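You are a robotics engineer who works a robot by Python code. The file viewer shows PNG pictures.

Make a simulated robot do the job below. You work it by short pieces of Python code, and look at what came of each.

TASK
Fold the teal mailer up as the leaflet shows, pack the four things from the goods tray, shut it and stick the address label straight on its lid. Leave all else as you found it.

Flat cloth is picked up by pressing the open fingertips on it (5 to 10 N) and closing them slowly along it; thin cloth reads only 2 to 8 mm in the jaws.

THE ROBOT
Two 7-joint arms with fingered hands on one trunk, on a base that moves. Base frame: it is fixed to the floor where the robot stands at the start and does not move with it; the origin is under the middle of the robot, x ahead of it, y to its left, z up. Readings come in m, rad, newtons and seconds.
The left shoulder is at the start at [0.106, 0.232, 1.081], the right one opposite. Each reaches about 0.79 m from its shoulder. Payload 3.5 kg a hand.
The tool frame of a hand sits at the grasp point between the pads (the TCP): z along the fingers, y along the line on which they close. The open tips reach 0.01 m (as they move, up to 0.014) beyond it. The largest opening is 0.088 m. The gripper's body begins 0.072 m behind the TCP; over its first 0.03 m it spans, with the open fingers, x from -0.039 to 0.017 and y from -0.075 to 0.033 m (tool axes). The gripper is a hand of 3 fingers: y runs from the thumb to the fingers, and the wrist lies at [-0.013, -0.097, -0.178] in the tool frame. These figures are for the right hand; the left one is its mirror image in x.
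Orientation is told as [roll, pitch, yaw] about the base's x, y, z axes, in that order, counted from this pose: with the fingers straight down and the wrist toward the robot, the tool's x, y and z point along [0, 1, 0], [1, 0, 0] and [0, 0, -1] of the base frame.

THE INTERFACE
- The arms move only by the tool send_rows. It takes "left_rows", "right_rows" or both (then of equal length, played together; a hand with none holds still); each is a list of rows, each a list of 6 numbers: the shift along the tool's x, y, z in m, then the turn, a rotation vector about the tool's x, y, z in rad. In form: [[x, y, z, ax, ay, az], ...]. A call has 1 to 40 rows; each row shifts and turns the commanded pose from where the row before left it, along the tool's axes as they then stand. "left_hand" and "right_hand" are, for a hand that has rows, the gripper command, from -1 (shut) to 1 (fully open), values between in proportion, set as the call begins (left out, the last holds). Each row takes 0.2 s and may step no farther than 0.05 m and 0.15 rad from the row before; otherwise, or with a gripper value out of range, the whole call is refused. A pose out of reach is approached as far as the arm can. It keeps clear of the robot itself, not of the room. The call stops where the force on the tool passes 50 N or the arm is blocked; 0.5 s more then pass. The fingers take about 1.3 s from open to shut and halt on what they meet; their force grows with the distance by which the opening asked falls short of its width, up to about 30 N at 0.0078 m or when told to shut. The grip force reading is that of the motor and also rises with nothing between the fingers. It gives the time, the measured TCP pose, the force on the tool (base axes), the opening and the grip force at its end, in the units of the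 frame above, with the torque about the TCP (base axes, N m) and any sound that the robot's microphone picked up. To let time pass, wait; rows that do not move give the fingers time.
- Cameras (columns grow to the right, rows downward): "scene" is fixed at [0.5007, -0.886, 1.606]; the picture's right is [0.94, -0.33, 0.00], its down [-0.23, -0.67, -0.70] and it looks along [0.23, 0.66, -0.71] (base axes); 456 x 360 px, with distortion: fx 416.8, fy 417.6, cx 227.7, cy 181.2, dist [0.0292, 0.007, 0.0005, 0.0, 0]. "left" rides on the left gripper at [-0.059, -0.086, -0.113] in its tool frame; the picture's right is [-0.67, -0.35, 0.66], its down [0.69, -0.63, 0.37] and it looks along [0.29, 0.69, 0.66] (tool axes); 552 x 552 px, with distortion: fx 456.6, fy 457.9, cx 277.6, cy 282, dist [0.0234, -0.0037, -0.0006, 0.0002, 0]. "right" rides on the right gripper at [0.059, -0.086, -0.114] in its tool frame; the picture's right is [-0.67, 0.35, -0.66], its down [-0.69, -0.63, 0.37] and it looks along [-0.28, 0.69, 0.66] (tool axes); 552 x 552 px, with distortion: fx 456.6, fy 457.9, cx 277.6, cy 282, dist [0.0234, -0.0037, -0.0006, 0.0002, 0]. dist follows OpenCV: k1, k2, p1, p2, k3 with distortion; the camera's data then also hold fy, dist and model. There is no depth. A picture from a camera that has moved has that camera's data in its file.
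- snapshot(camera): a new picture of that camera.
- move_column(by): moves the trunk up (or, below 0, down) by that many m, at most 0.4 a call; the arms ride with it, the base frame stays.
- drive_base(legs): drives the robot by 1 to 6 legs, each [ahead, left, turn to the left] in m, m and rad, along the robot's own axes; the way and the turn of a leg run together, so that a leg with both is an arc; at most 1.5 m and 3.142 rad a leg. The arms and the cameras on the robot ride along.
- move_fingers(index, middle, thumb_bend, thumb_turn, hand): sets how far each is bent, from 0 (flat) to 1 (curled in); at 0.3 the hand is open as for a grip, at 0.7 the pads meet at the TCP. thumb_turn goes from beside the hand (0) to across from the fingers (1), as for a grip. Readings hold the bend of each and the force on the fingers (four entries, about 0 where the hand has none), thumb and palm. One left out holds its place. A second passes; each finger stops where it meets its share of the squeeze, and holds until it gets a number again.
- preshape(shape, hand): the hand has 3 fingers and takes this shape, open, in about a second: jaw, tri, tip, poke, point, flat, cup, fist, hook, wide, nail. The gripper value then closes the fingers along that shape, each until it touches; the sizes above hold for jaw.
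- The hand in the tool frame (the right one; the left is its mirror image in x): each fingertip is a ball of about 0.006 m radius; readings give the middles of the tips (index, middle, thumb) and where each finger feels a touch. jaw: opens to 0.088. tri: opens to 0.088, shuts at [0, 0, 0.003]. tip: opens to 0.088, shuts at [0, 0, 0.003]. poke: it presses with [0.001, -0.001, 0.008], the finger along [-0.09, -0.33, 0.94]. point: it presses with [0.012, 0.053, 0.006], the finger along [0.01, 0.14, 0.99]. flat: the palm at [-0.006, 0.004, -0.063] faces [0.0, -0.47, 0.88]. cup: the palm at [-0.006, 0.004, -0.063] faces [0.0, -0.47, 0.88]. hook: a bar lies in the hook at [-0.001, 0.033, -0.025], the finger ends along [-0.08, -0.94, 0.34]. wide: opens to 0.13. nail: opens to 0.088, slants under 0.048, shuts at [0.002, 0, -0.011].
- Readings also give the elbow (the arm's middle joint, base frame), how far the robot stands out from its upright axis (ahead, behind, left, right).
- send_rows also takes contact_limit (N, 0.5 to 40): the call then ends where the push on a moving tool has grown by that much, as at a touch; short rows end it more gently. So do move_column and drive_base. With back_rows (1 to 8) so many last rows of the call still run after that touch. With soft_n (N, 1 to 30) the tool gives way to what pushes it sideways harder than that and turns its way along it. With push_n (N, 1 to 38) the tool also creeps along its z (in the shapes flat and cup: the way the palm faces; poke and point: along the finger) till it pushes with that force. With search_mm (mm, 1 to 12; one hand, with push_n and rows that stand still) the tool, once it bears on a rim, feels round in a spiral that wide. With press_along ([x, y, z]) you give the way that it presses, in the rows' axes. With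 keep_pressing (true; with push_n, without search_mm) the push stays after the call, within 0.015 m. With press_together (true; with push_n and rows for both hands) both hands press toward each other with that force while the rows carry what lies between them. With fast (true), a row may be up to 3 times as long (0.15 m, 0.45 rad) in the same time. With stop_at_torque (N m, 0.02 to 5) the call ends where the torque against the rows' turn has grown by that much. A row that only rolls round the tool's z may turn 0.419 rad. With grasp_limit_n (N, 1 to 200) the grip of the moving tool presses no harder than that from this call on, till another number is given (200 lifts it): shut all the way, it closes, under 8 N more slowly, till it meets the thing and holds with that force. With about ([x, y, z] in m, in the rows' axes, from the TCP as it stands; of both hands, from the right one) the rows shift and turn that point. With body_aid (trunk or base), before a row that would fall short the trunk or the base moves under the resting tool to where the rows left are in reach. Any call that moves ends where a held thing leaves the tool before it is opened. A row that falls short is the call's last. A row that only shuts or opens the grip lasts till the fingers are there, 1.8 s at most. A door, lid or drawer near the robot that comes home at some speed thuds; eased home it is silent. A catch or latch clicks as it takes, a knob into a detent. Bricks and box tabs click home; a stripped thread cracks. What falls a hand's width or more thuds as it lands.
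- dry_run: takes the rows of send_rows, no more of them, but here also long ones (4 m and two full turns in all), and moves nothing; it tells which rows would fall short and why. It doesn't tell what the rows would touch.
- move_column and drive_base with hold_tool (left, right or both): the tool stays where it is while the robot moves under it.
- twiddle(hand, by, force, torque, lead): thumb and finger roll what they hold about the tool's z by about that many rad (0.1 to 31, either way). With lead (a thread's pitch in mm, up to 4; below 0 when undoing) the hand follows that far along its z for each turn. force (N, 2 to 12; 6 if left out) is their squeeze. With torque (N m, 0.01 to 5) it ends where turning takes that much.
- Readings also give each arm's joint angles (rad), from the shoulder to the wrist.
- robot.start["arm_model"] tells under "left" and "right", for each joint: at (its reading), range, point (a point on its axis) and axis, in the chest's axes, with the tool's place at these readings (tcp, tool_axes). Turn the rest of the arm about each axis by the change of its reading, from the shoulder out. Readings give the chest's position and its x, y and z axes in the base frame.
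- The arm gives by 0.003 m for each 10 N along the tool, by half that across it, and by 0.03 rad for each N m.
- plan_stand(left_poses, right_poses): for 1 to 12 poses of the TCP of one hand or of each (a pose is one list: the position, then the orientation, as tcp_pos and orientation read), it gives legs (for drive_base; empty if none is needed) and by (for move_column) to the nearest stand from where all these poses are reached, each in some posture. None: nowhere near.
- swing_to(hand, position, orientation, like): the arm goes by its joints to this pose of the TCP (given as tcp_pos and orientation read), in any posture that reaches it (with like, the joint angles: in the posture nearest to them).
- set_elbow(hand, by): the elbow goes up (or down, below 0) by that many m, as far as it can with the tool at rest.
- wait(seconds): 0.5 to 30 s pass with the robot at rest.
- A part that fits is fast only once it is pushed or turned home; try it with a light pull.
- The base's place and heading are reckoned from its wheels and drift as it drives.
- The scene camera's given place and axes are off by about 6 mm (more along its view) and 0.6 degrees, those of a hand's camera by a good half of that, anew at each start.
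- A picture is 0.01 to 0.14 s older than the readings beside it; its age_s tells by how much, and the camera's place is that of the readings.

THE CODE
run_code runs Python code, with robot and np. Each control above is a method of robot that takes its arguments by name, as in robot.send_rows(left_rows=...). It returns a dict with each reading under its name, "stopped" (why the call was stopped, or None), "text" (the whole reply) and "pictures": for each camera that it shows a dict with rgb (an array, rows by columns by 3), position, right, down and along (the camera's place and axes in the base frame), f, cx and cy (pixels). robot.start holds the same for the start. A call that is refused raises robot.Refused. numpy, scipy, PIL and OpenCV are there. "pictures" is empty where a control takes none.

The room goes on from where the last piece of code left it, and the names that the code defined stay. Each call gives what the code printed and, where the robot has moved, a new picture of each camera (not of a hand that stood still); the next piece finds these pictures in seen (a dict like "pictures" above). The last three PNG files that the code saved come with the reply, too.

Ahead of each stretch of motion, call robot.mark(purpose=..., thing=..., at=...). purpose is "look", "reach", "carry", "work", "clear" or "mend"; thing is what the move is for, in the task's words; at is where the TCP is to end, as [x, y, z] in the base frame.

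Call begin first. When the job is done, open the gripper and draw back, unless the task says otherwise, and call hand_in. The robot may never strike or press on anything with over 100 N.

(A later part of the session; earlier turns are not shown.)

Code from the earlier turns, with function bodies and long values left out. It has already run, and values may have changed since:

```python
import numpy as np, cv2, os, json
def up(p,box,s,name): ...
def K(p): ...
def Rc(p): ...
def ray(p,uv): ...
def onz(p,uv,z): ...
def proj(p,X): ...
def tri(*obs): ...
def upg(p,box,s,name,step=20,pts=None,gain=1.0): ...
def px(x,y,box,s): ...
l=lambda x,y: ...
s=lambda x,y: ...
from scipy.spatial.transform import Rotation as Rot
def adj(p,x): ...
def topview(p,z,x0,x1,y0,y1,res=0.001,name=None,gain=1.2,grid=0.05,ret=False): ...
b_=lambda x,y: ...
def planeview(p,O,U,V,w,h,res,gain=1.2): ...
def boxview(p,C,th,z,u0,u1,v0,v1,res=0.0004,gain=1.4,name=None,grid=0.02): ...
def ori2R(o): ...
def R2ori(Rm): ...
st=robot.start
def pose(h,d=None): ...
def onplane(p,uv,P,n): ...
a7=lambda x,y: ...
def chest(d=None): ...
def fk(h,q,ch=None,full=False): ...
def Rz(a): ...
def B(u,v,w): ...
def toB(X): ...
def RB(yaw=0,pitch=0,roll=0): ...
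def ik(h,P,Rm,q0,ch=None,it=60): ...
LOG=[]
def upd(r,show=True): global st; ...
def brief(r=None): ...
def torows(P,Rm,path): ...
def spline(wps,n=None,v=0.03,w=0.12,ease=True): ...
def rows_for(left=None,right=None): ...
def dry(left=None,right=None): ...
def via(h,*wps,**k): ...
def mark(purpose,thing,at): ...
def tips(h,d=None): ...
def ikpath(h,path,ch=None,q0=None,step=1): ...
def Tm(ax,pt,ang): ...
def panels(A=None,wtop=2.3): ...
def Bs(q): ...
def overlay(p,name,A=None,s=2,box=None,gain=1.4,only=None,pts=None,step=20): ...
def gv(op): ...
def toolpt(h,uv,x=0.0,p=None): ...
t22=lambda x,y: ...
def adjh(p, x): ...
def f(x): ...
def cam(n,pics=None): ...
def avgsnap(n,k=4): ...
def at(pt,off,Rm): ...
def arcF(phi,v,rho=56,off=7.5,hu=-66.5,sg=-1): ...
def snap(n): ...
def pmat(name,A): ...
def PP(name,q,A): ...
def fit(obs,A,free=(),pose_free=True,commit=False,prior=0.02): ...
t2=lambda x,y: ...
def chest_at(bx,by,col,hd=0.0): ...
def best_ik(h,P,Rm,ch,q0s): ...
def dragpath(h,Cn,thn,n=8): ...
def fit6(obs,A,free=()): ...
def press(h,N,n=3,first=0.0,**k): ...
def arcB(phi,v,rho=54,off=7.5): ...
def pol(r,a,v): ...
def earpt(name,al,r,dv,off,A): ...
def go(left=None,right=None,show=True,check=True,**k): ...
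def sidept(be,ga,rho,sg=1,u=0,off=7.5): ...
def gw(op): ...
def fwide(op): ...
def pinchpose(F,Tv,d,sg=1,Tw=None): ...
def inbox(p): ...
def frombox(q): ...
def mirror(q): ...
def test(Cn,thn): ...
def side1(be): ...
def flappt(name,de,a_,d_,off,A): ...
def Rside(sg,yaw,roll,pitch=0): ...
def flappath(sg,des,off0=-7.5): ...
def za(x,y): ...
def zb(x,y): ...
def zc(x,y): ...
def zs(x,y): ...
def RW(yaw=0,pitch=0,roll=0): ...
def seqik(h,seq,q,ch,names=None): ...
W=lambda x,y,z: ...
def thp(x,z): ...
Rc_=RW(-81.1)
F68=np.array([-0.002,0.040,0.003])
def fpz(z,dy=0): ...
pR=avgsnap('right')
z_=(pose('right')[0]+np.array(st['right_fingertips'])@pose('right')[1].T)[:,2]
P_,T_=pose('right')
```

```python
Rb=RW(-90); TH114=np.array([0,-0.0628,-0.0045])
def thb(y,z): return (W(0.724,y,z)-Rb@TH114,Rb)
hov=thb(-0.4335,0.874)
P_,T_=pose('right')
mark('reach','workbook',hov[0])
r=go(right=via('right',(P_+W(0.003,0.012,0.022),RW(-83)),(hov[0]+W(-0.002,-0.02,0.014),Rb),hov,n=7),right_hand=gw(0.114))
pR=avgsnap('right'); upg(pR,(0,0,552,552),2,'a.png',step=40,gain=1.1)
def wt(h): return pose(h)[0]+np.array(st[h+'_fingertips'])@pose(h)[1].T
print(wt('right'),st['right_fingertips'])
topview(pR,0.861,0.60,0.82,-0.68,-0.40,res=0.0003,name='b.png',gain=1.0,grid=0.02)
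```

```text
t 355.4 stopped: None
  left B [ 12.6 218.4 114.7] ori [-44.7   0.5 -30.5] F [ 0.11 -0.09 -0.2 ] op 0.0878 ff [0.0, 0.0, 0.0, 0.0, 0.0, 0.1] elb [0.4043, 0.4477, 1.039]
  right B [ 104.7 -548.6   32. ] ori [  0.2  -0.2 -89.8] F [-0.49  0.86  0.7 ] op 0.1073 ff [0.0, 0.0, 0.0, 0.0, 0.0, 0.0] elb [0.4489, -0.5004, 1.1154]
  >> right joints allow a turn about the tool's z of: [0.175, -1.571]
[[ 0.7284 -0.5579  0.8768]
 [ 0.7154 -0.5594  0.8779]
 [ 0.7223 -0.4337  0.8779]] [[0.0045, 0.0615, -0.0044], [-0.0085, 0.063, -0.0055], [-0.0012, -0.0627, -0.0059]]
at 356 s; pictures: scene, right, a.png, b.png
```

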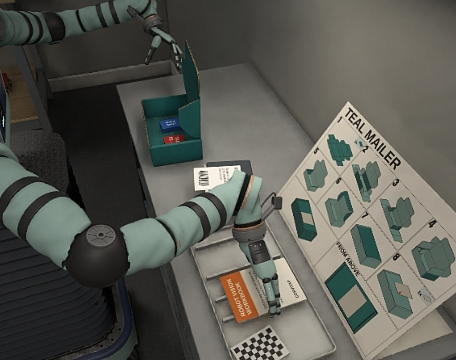

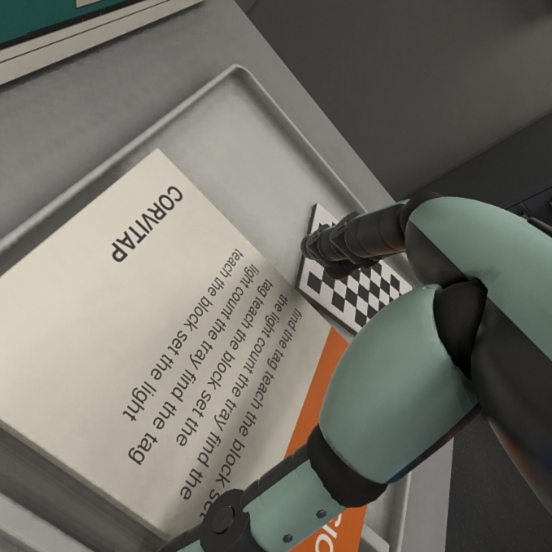

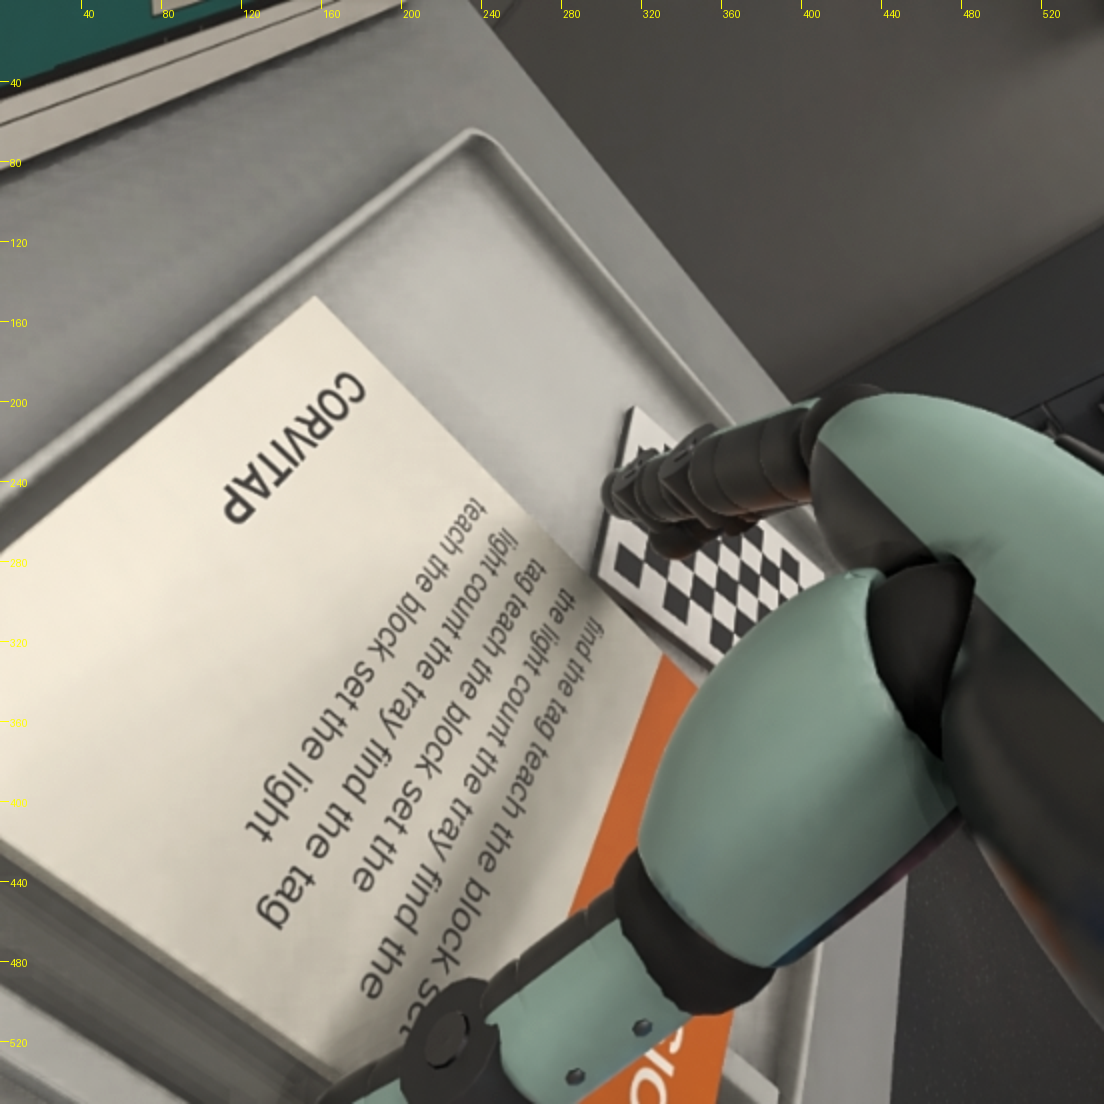

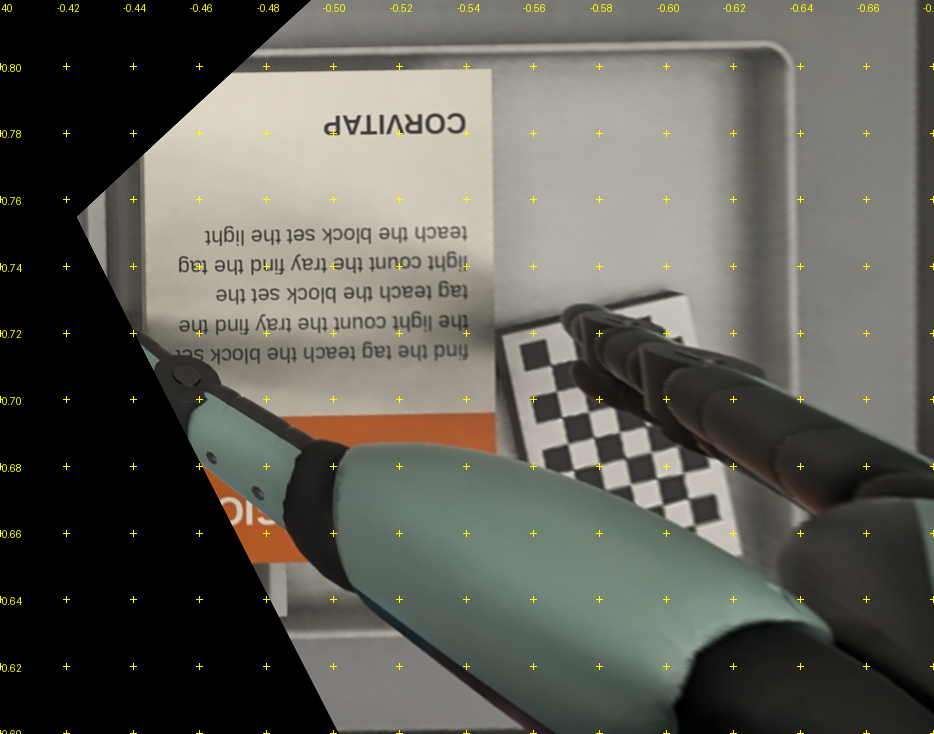

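```python
P_,T_=pose('right')
r=go(right=[(P_+W(0.001,-0.001,-0.007),T_),(P_+W(0.001,-0.002,-0.013),T_),(P_+W(0.001,-0.0035,-0.019),T_)],contact_limit=2.5)
print(wt('right'),st.get('right_touch'))
```

```text
t 359.6 stopped: stopped in row 3 (right hand): the force on the tool changed by as much as was asked; the commanded pose now lies on the row's line, as far along as the tool got
  left B [ 12.7 218.3 114.6] ori [-44.7   0.5 -30.5] F [-0.45  0.46 -0.7 ] op 0.0878 ff [0.0, 0.1, 0.0, 0.0, 0.0, 0.0] elb [0.4043, 0.4477, 1.039]
  right B [ 104.9 -552.9   12.6] ori [  0.1   0.1 -89.9] F [ 0.31 -1.08  2.  ] op 0.1149 ff [0.1, 0.0, 0.0, 0.0, 2.6, 0.1] elb [0.4457, -0.4986, 1.1087]
  >> right joints allow a turn about the tool's z of: [0.175, -1.571] | stopped in row 3 (right hand): the force on the tool changed by as much as was asked; the commanded pose now lies on the row's line, as far along as the tool got
[[ 0.7288 -0.5641  0.8588]
 [ 0.7151 -0.5637  0.8582]
 [ 0.7235 -0.4365  0.8588]] [None, None, [-0.0014, -0.0666, -0.0033]]
at 360 s; pictures: scene, right
```

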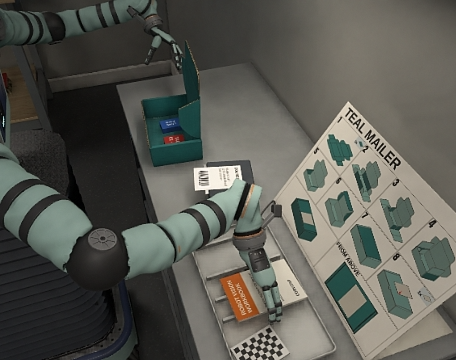

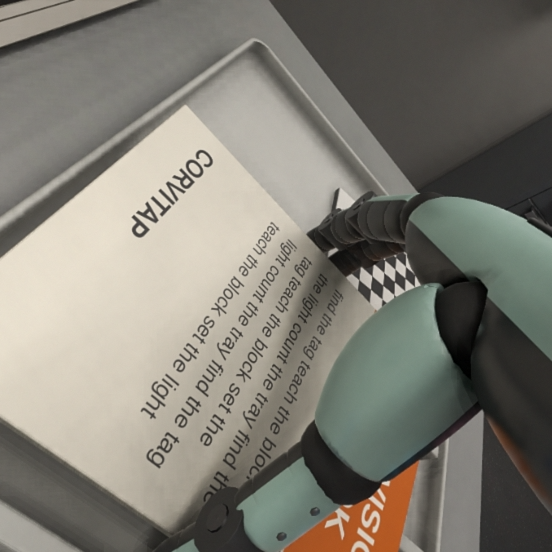

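```python
r=upd(robot.send_rows(right_rows=[[0]*6]*3,right_hand=-1,grasp_limit_n=14))
print(wt('right'),st.get('right_touch'),st['right_fingertips'])
P_,T_=pose('right')
mark('carry','workbook',B(0,0,24))
r=go(right=[(P_+W(0,0,dz),T_) for dz in (0.004,0.012,0.025)])
print(st.get('right_touch'),st['right_fingertips'])
pR=avgsnap('right'); pS=avgsnap('scene')
upg(pS,(200,200,330,350),6,'a.png',step=20)
```

```text
t 361.2 stopped: None
  left B [ 12.5 218.3 114.7] ori [-44.7   0.5 -30.5] F [-0.77 -0.38  0.2 ] op 0.0878 ff [0.0, 0.1, 0.0, 0.1, 0.0, 0.0] elb [0.4055, 0.4489, 1.0373]
  right B [ 105.4 -552.9   12.8] ori [  0.1  -0.1 -89.9] F [-0.91 -0.99  3.  ] op 0.1023 ff [0.1, 2.7, 0.0, 0.0, 1.8, 0.1] elb [0.4444, -0.5027, 1.1082]
  >> right joints allow a turn about the tool's z of: [0.175, -1.571]
[[ 0.7295 -0.5591  0.8567]
 [ 0.7157 -0.545   0.8506]
 [ 0.724  -0.4366  0.8588]] [None, [-0.008, 0.0474, 0.006], [-0.0001, -0.0639, -0.0045]] [[0.0054, 0.0583, -0.0036], [-0.0084, 0.0442, 0.0024], [0.0001, -0.0642, -0.0059]]
t 362.7 stopped: stopped in row 3 (right hand): the held thing left the tool; the commanded pose is now the measured one
  left B [ 12.4 218.4 114.8] ori [-44.7   0.5 -30.5] F [ 0.05  0.51 -0.8 ] op 0.0878 ff [0.0, 0.1, 0.0, 0.0, 0.0, 0.0] elb [0.4037, 0.4474, 1.0361]
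  right B [ 104.4 -554.3   37.8] ori [  0.1   0.3 -89.8] F [-0.02 -0.81  3.3 ] op 0.0331 ff [3.7, 2.1, 0.0, 0.0, 4.6, 0.0] elb [0.4437, -0.5041, 1.1175]
  >> right joints allow a turn about the tool's z of: [0.175, -1.571] | stopped in row 3 (right hand): the held thing left the tool; the commanded pose is now the measured one
[[0.0061, 0.0282, -0.0075], [-0.0087, 0.0276, -0.0071], [-0.0003, -0.026, 0.0085]] [[0.0045, 0.0263, 0.0024], [-0.009, 0.0207, 0.0014], [0.0005, -0.0258, 0.0042]]
at 363 s; pictures: scene, right, a.png
```

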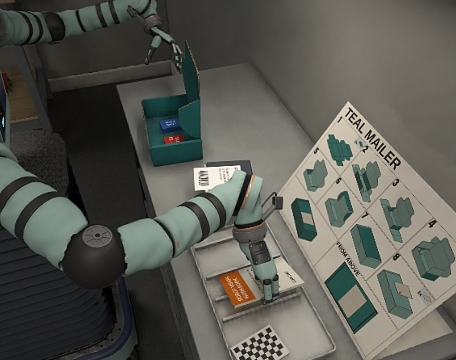

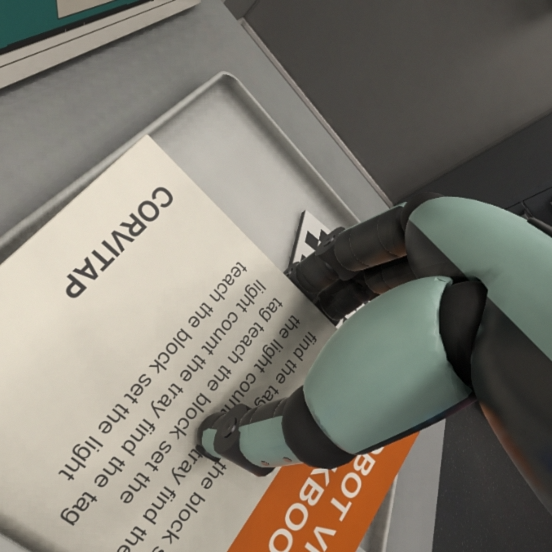

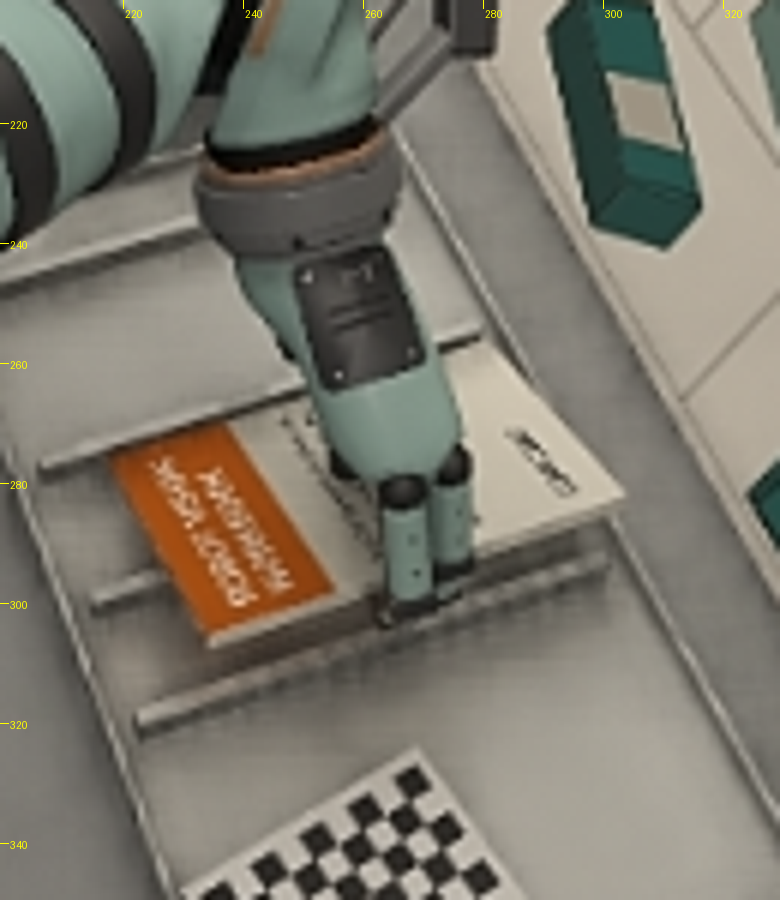

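```python
pR=avgsnap('right',6); pS=avgsnap('scene',8)
def zs2(x,y): return (200+x/6-.5,200+y/6-.5)
X,e=tri((pR,(147.5,134)),(pS,zs2(625,492))); print('BR',X,e)
for z in (0.845,0.85,0.855): print(z,'FL',onz(pS,zs2(107,457),z),'BL',onz(pS,zs2(487,340),z))
print('FR',onz(pS,zs2(208,637),X[2]))
print(wt('right'),pose('right')[0])
# was it tipped already by the descent?
d=[x for x in LOG if x.get('t')==359.6][0]; P1,T1=pose('right',d); P2_,T2_=pose('right')
pv=dict(pR); M=T1@T2_.T
pv['position']=P1+M@(np.array(pR['position'])-P2_)
for k in ('right','down','along'): pv[k]=M@np.array(pR[k])
print('then: BR',onz(pv,(187,105),0.861),'left edge',onz(pv,(2,416),0.861),onz(pv,(160,531),0.861))
upg(pR,(0,0,552,552),2,'a.png',step=40,gain=1.1)
upg(pS,(210,265,320,335),9,'b.png',step=10)
```

```text
BR [ 0.7977 -0.5251  0.892 ] [array([3.2, 6.5]), array([ 1. , -0.3])]
0.845 FL [ 0.6488 -0.4296  0.845 ] BL [ 0.7957 -0.4279  0.845 ]
0.85 FL [ 0.6479 -0.4326  0.85  ] BL [ 0.7938 -0.4309  0.85  ]
0.855 FL [ 0.6469 -0.4357  0.855 ] BL [ 0.7919 -0.434   0.855 ]
FR [ 0.6494 -0.5294  0.892 ]
[[ 0.7275 -0.5284  0.8755]
 [ 0.714  -0.5228  0.8765]
 [ 0.7233 -0.4763  0.8739]] [ 0.7229 -0.5021  0.878 ]
then: BR [ 0.8013 -0.5572  0.861 ] left edge [ 0.7746 -0.4415  0.861 ] [ 0.7315 -0.4413  0.861 ]
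at 363 s; pictures: a.png, b.png
```

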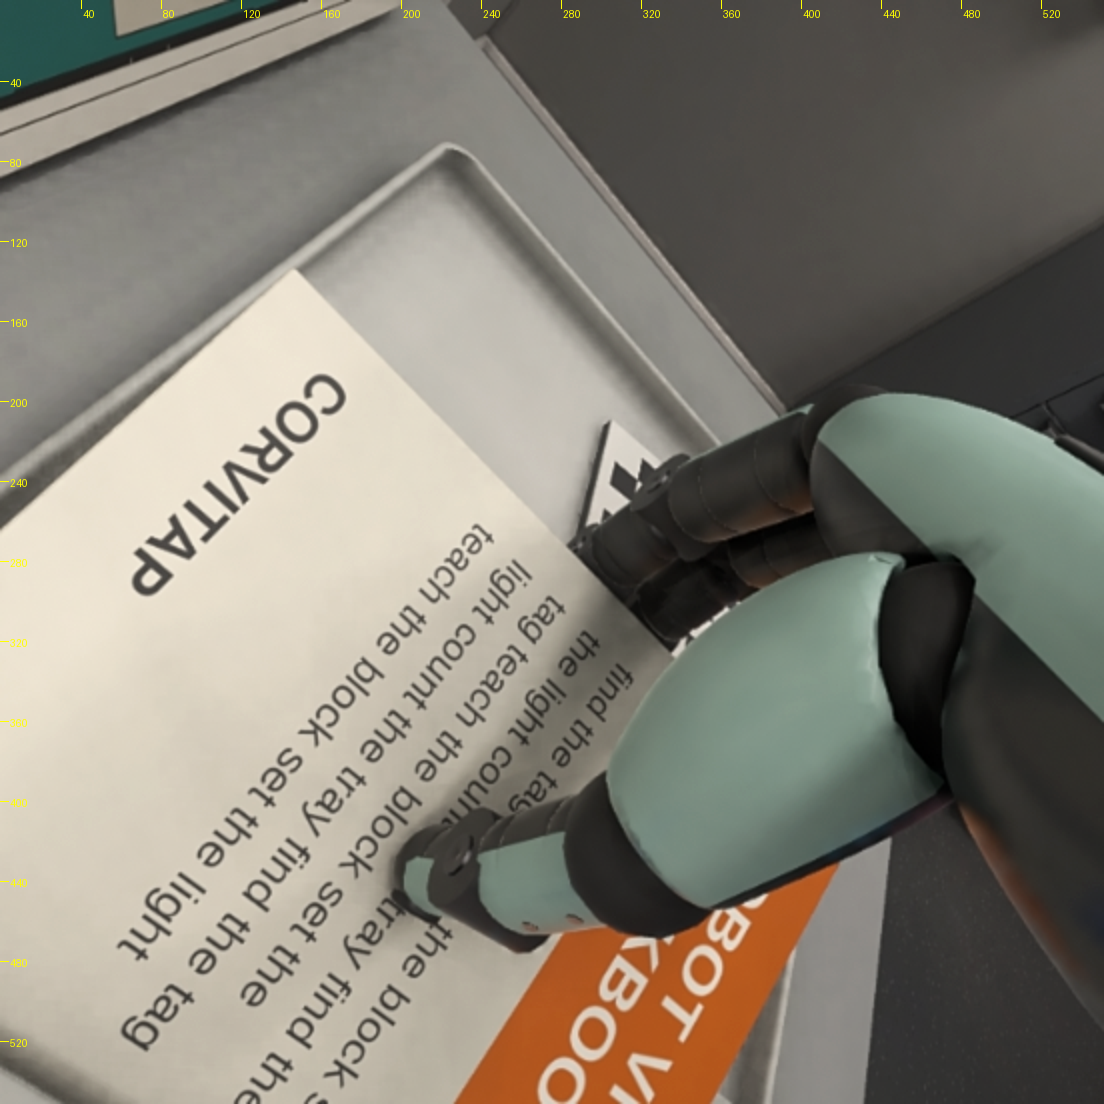

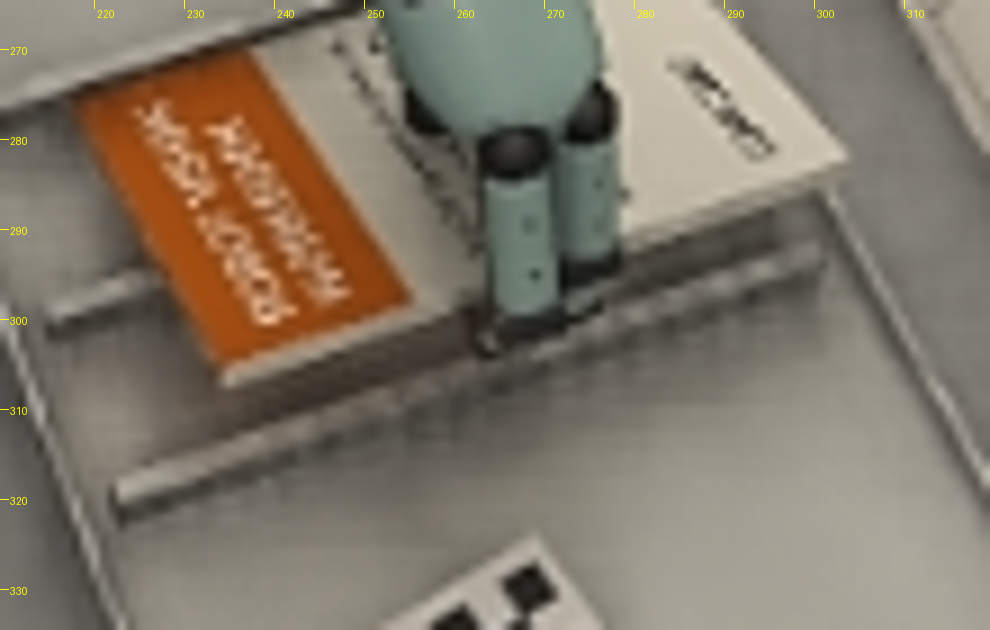

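```python
P_,T_=pose('right')
mark('mend','workbook',P_+W(0,-0.005,0.0))
piv=wt('right')[2]
def rotx(deg,shift):
    Rr=Rot.from_euler('x',np.radians(deg)).as_matrix()
    return (piv+shift+Rr@(P_-piv),Rr@T_)
pr_=[rotx(1,W(0,-0.005,-0.001)),rotx(3,W(0,-0.012,-0.002)),rotx(6,W(0,-0.018,-0.003)),rotx(9,W(0,-0.022,-0.004))]
r=go(right=pr_,grasp_limit_n=6)
print(wt('right'),st.get('right_touch'))
pS=avgsnap('scene',6); upg(pS,(200,245,330,345),8,'b.png',step=10)
```

```text
t 364.0 stopped: None
  left B [ 10.6 218.4 115.4] ori [-44.7   0.5 -30.5] F [-0.28 -0.23 -0.8 ] op 0.0878 ff [0.0, 0.0, 0.1, 0.0, 0.1, 0.1] elb [0.4034, 0.4476, 1.0382]
  right B [ 106.1 -576.3   30.6] ori [  0.4   9.4 -89.6] F [0.73 1.78 3.9 ] op 0.0235 ff [1.0, 3.4, 0.0, 0.0, 7.2, 0.0] elb [0.4298, -0.5147, 1.1203]
  >> right joints allow a turn about the tool's z of: [0.524, -2.618]
[[ 0.728  -0.5398  0.8651]
 [ 0.7144 -0.5319  0.8654]
 [ 0.7225 -0.497   0.8725]] [[0.006, 0.0169, -0.0076], [-0.0092, 0.0181, -0.0081], [-0.0014, -0.0271, 0.008]]
at 364 s; pictures: scene, right, b.png
```

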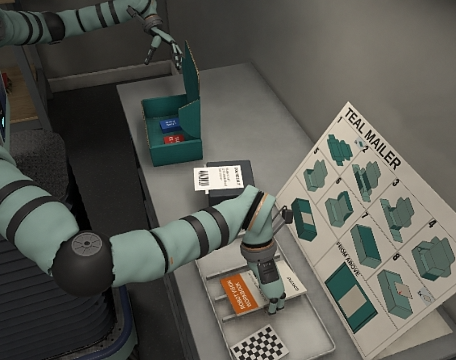

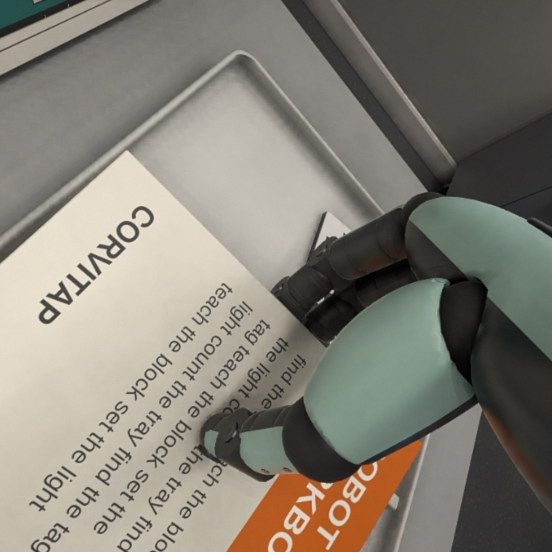

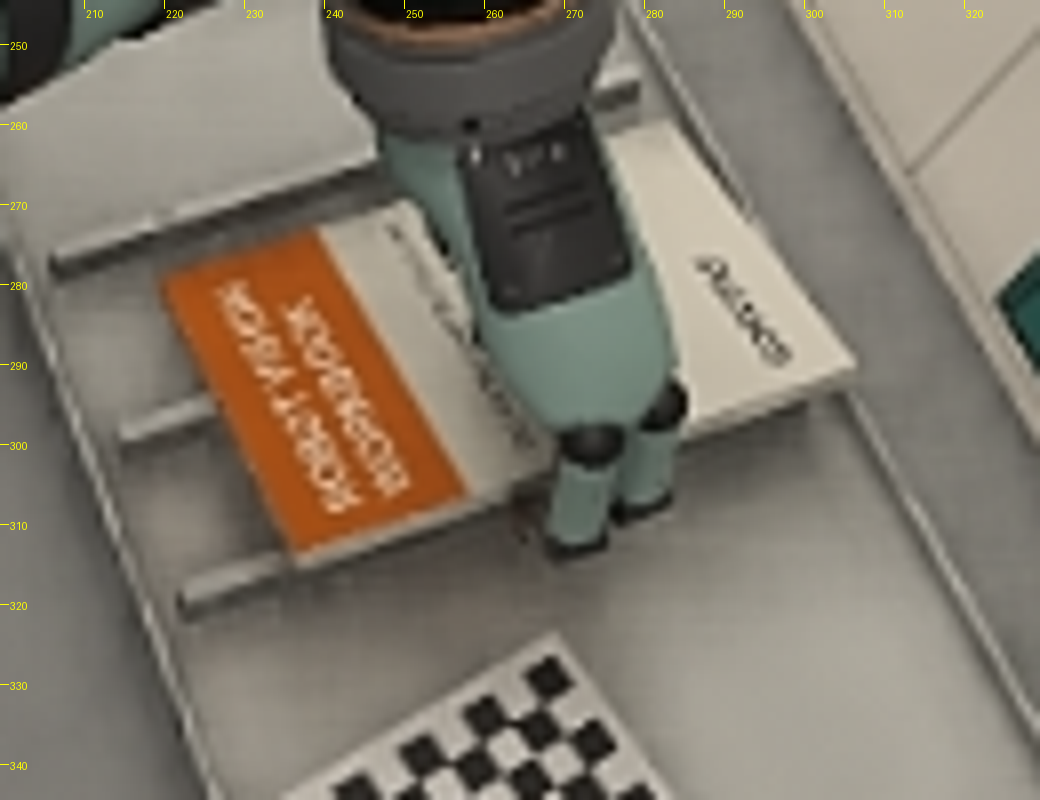

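```python
TH124=np.array([0,-0.068,-0.0085])
def thb(y,z,x=0.724): return (W(x,y,z)-Rb@TH124,Rb)
P_,T_=pose('right')
t_=thb(-0.497,0.871)
pr_=[(P_+W(0,0,0.001),T_)]+via('right',(W(0.724,-0.545,0.869),Rb),t_,n=6)
r=go(right=pr_,right_hand=gw(0.124),show=False); print(wt('right'),st['right_fingertips'],st['right_force'])
pR=avgsnap('right'); 
topview(pR,0.861,0.60,0.82,-0.68,-0.40,res=0.0003,name='b.png',gain=1.0,grid=0.02)
pS=avgsnap('scene',6); topview(pS,0.861,0.60,0.82,-0.68,-0.40,res=0.0004,name='a.png',gain=1.0,grid=0.02)
```

```text
[[ 0.7292 -0.632   0.8714]
 [ 0.7152 -0.6333  0.8706]
 [ 0.724  -0.4971  0.8702]] [[0.0051, 0.0671, -0.0102], [-0.0089, 0.0684, -0.0094], [-0.0004, -0.0678, -0.01]] [-0.2, -0.1, -0.5]
at 366 s; pictures: scene, right, b.png, a.png
```

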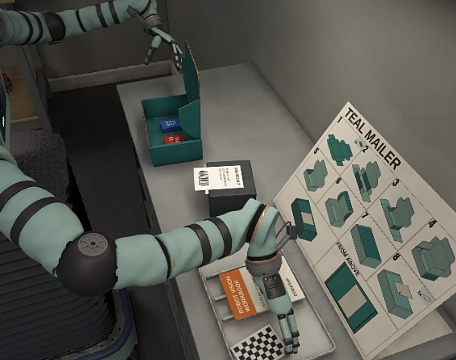

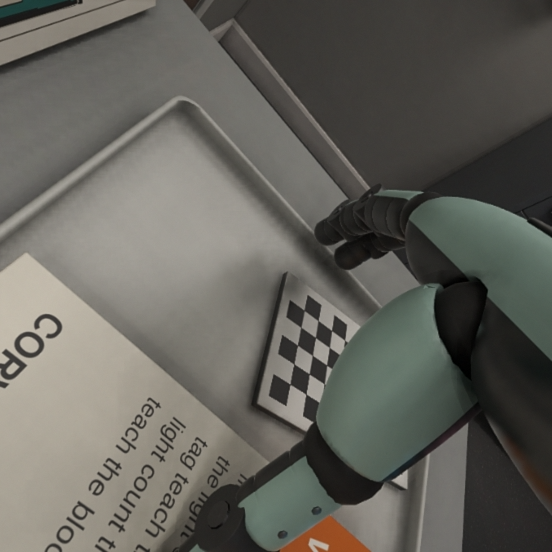

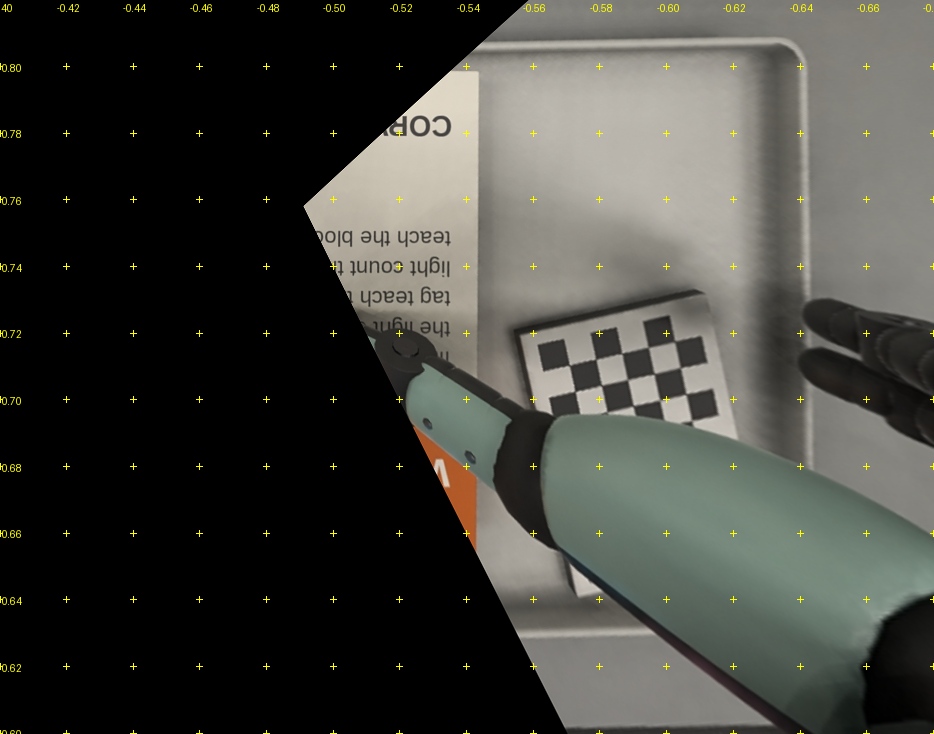

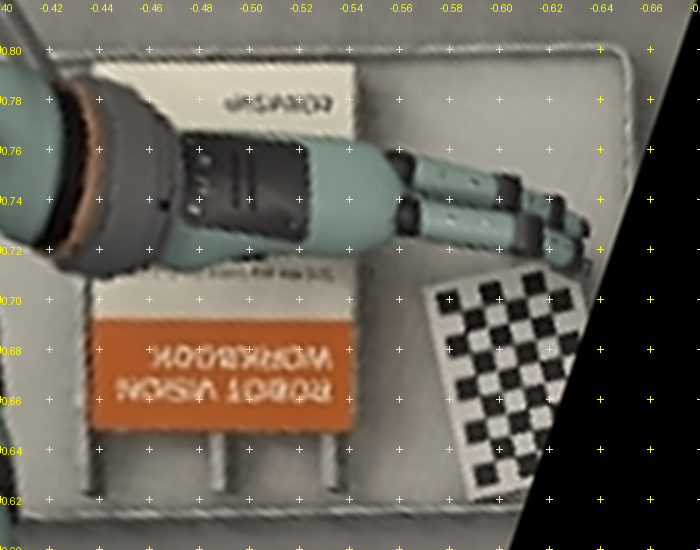

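```python
r=upd(robot.send_rows(right_rows=[[0,0,0.0035,0,0,0],[0]*6,[0,0.004,0,0,0,0],[0,0.005,0,0,0,0],[0,0.005,0,0,0,0],[0,0.004,0,0,0,0]],push_n=3))
print(wt('right'),st.get('right_touch'),st['right_fingertips'])
pR=avgsnap('right'); 
topview(pR,0.861,0.60,0.82,-0.68,-0.40,res=0.0003,name='b.png',gain=1.0,grid=0.02)
```

```text
t 367.5 stopped: None
  left B [ 13.  217.4 116. ] ori [-44.7   0.5 -30.5] F [-0.49 -1.15  0.3 ] op 0.0878 ff [0.0, 0.0, 0.0, 0.1, 0.0, 0.0] elb [0.4058, 0.4499, 1.0398]
  right B [ 114.2 -634.1   15.8] ori [ -0.2  -0.1 -90.1] F [-0.18  0.79  1.4 ] op 0.1255 ff [0.1, 0.1, 0.0, 0.0, 2.3, 0.0] elb [0.4335, -0.5101, 1.1096]
  >> right joints allow a turn about the tool's z of: [0.698, -1.396]
[[ 0.7299 -0.6495  0.8663]
 [ 0.7159 -0.6508  0.8656]
 [ 0.7253 -0.513   0.867 ]] [None, None, [-0.0001, -0.0687, -0.0055]] [[0.0051, 0.0671, -0.0102], [-0.0089, 0.0684, -0.0094], [0.0002, -0.0694, -0.0111]]
at 368 s; pictures: scene, right, b.png
```

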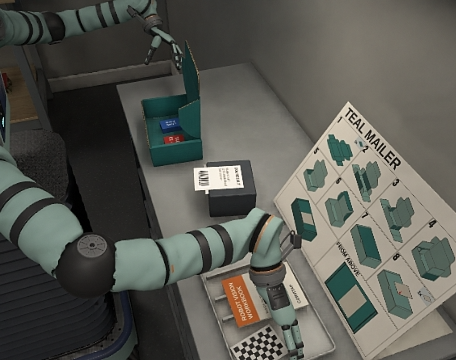

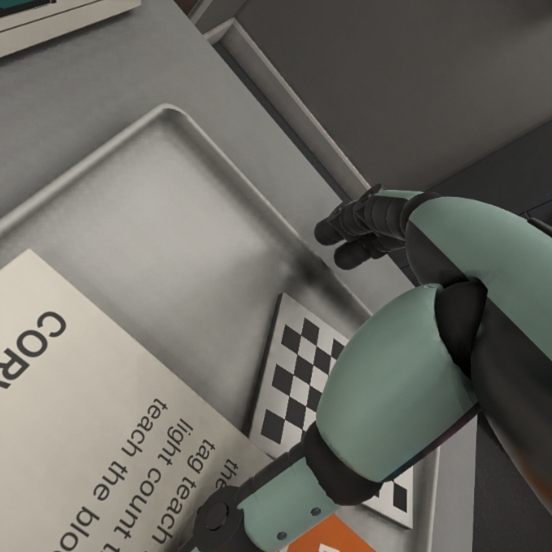

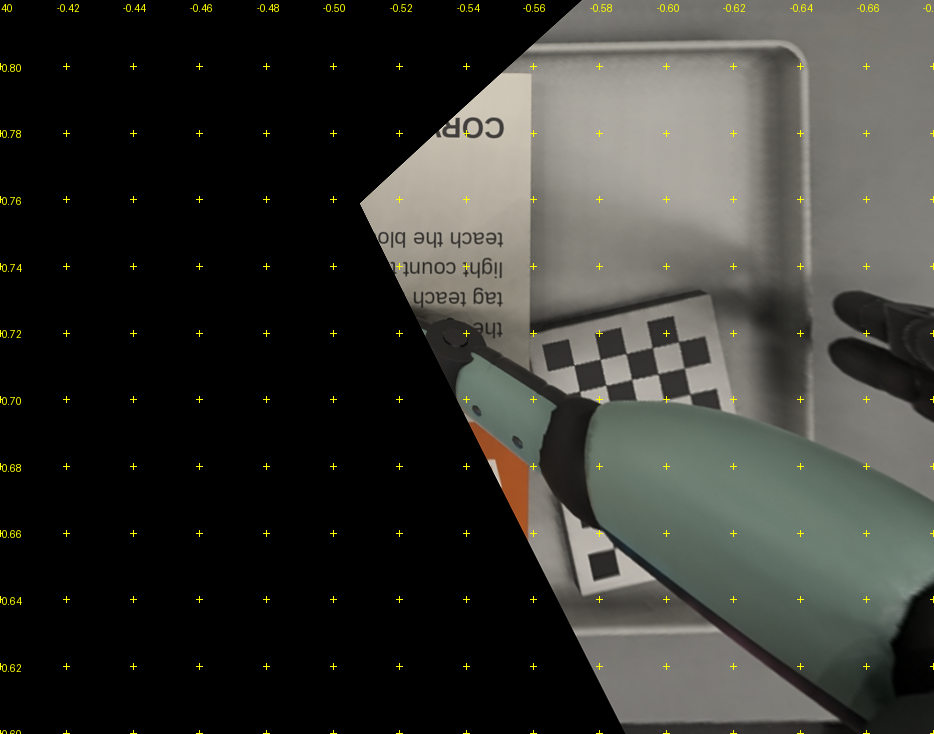

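```python
P_,T_=pose('right')
g=(W(0.7245,-0.505,0.8535),Rb)
mark('reach','workbook',g[0])
pr_=via('right',(P_+W(0,0.006,0.008),Rb),(W(0.7245,-0.518,0.865),Rb),(W(0.7245,-0.505,0.860),Rb),g,n=7)
r=go(right=pr_,show=False); print(wt('right'),st['right_force'])
pR=avgsnap('right'); 
topview(pR,0.861,0.60,0.82,-0.68,-0.40,res=0.0003,name='b.png',gain=1.0,grid=0.02)
```

```text
[[ 0.7303 -0.5729  0.8628]
 [ 0.7163 -0.5741  0.862 ]
 [ 0.7247 -0.4374  0.8621]] [-0.1, 0.3, -0.2]
at 369 s; pictures: scene, right, b.png
```

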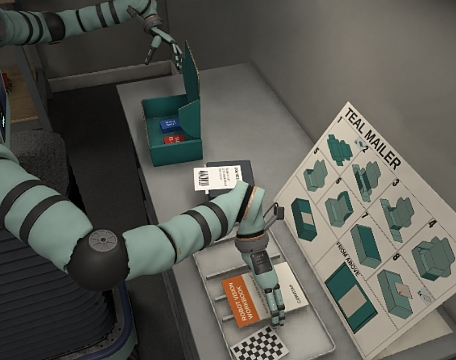

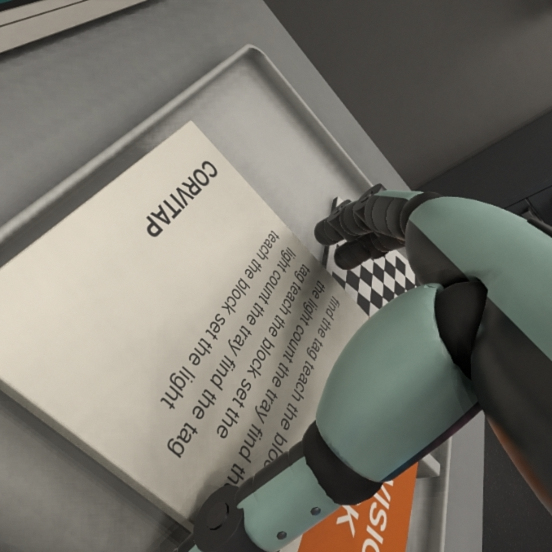

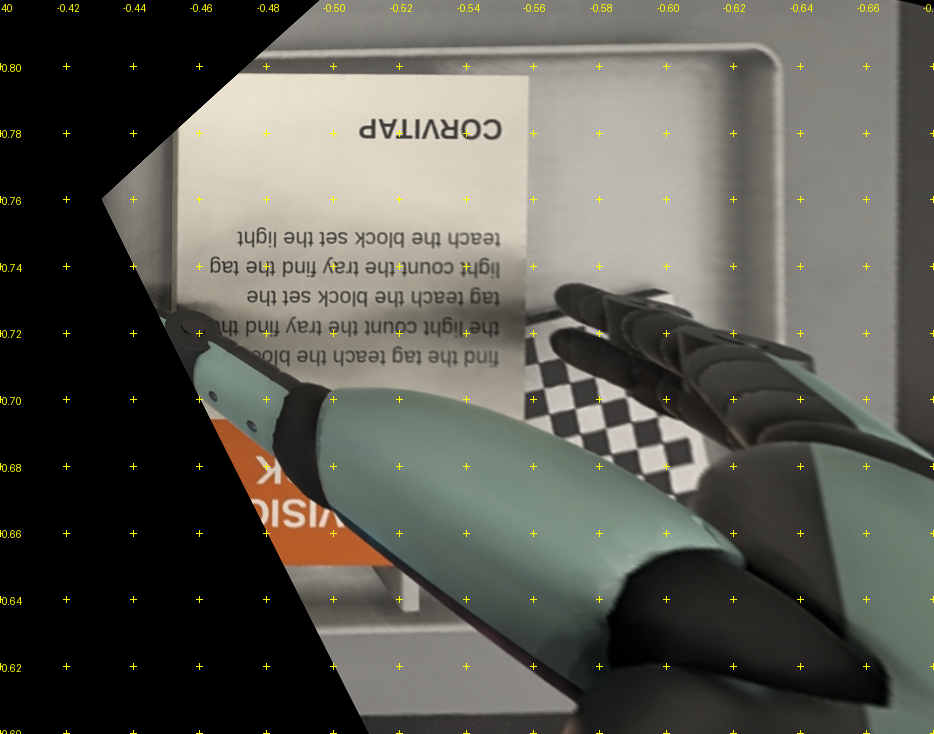

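```python
r=upd(robot.send_rows(right_rows=[[0,0,-0.001,0,0,0],[0,0,-0.001,0,0,0]]+[[0]*6]*4,right_hand=gw(0.092),grasp_limit_n=7.5))
print(wt('right'),st.get('right_touch'),st['right_fingertips'],st['right_grip_force'])
pR=avgsnap('right'); 
topview(pR,0.861,0.60,0.82,-0.68,-0.40,res=0.0003,name='b.png',gain=1.0,grid=0.02)
```

```text
t 371.1 stopped: None
  left B [ 13.1 217.2 116.1] ori [-44.7   0.5 -30.5] F [0.58 1.26 0.7 ] op 0.0878 ff [0.0, 0.0, 0.0, 0.0, 0.0, 0.0] elb [0.4031, 0.4468, 1.0378]
  right B [ 106.6 -558.4   16.5] ori [  0.3  -0.5 -90.2] F [-1.41 -2.05  2.8 ] op 0.103 ff [4.6, 1.5, 0.1, 0.0, 5.2, 0.0] elb [0.444, -0.5012, 1.1056]
  >> right joints allow a turn about the tool's z of: [0.175, -1.571]
[[ 0.7292 -0.5628  0.8594]
 [ 0.7155 -0.5619  0.8567]
 [ 0.7244 -0.4477  0.8594]] [[0.0059, 0.0523, -0.0051], [-0.0087, 0.0524, 0.0002], [0.0006, -0.0531, -0.0062]] [[0.0047, 0.0564, -0.0022], [-0.009, 0.0555, 0.0005], [-0.0005, -0.0587, -0.0032]] 7.5
at 371 s; pictures: scene, right, b.png
```

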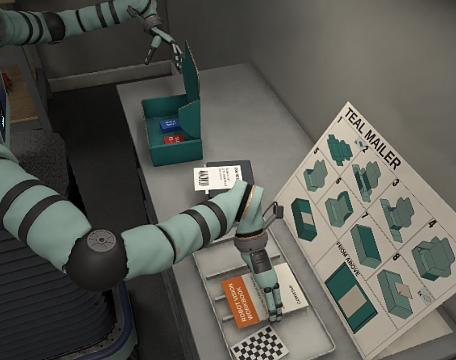

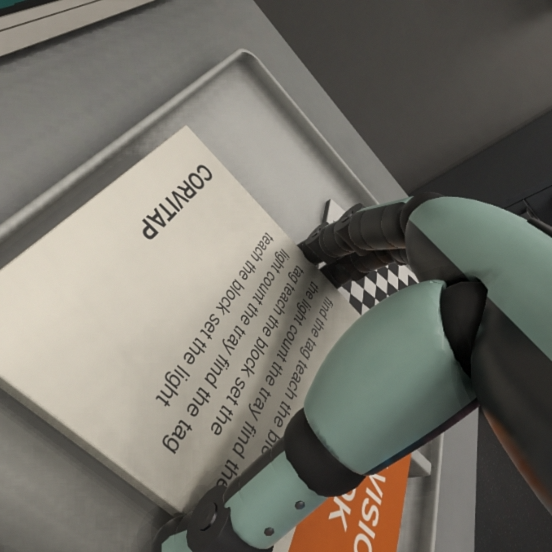

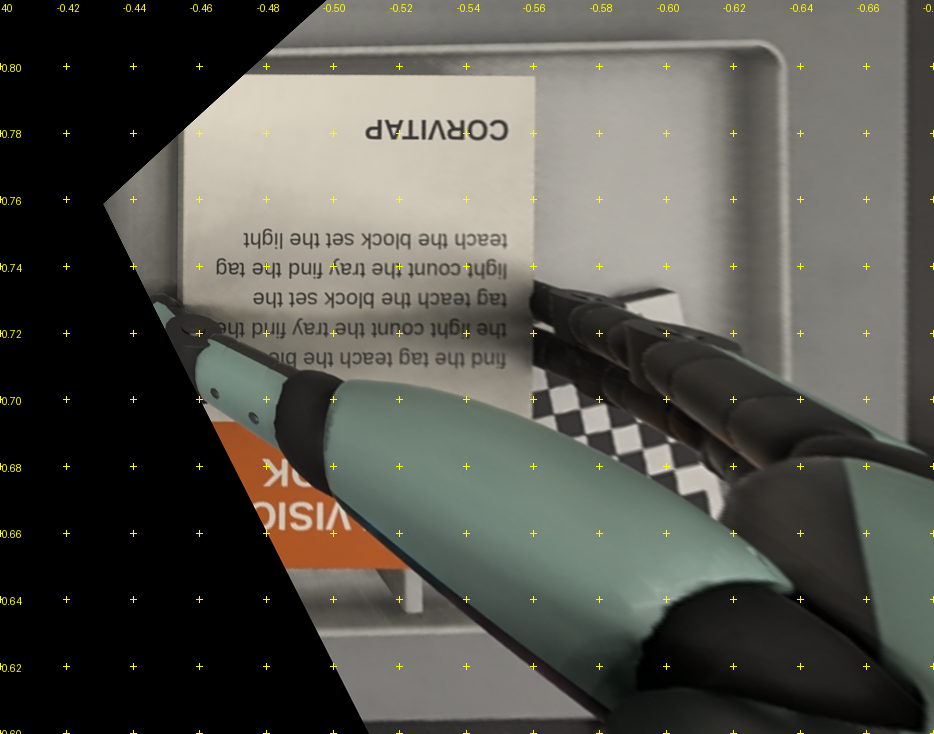

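```python
P_,T_=pose('right')
mark('carry','workbook',B(0,0,24))
r=go(right=[(P_+W(0,0,dz),T_) for dz in (0.003,0.009,0.018,0.028)],right_hand=-1,grasp_limit_n=10)
print(st.get('right_touch'),st['right_fingertips'])
pR=avgsnap('right'); pS=avgsnap('scene')
upg(pS,(200,200,330,350),6,'a.png',step=20)
z_=pose('right')[0][2]+0.004
topview(pR,z_,0.60,0.82,-0.68,-0.40,res=0.0003,name='b.png',gain=1.0,grid=0.02)
```

```text
t 372.3 stopped: None
  left B [ 13.3 217.2 116. ] ori [-44.7   0.5 -30.5] F [ 0.06 -0.6  -0.3 ] op 0.0878 ff [0.0, 0.1, 0.0, 0.0, 0.1, 0.0] elb [0.4031, 0.4468, 1.0378]
  right B [ 107.4 -560.7   43.4] ori [  0.2  -0.4 -90.2] F [ 0.34  0.64 -1.1 ] op 0.1006 ff [7.3, 3.0, 0.1, 0.0, 10.3, 0.0] elb [0.442, -0.5066, 1.1174]
  >> right joints allow a turn about the tool's z of: [0.175, -1.571]
[[0.005, 0.0518, -0.0033], [-0.0093, 0.0512, 0.0002], [0.0015, -0.0545, -0.005]] [[0.0051, 0.0553, -0.001], [-0.0086, 0.0549, 0.0006], [0.0012, -0.058, -0.0029]]
at 372 s; pictures: scene, right, a.png, b.png
```

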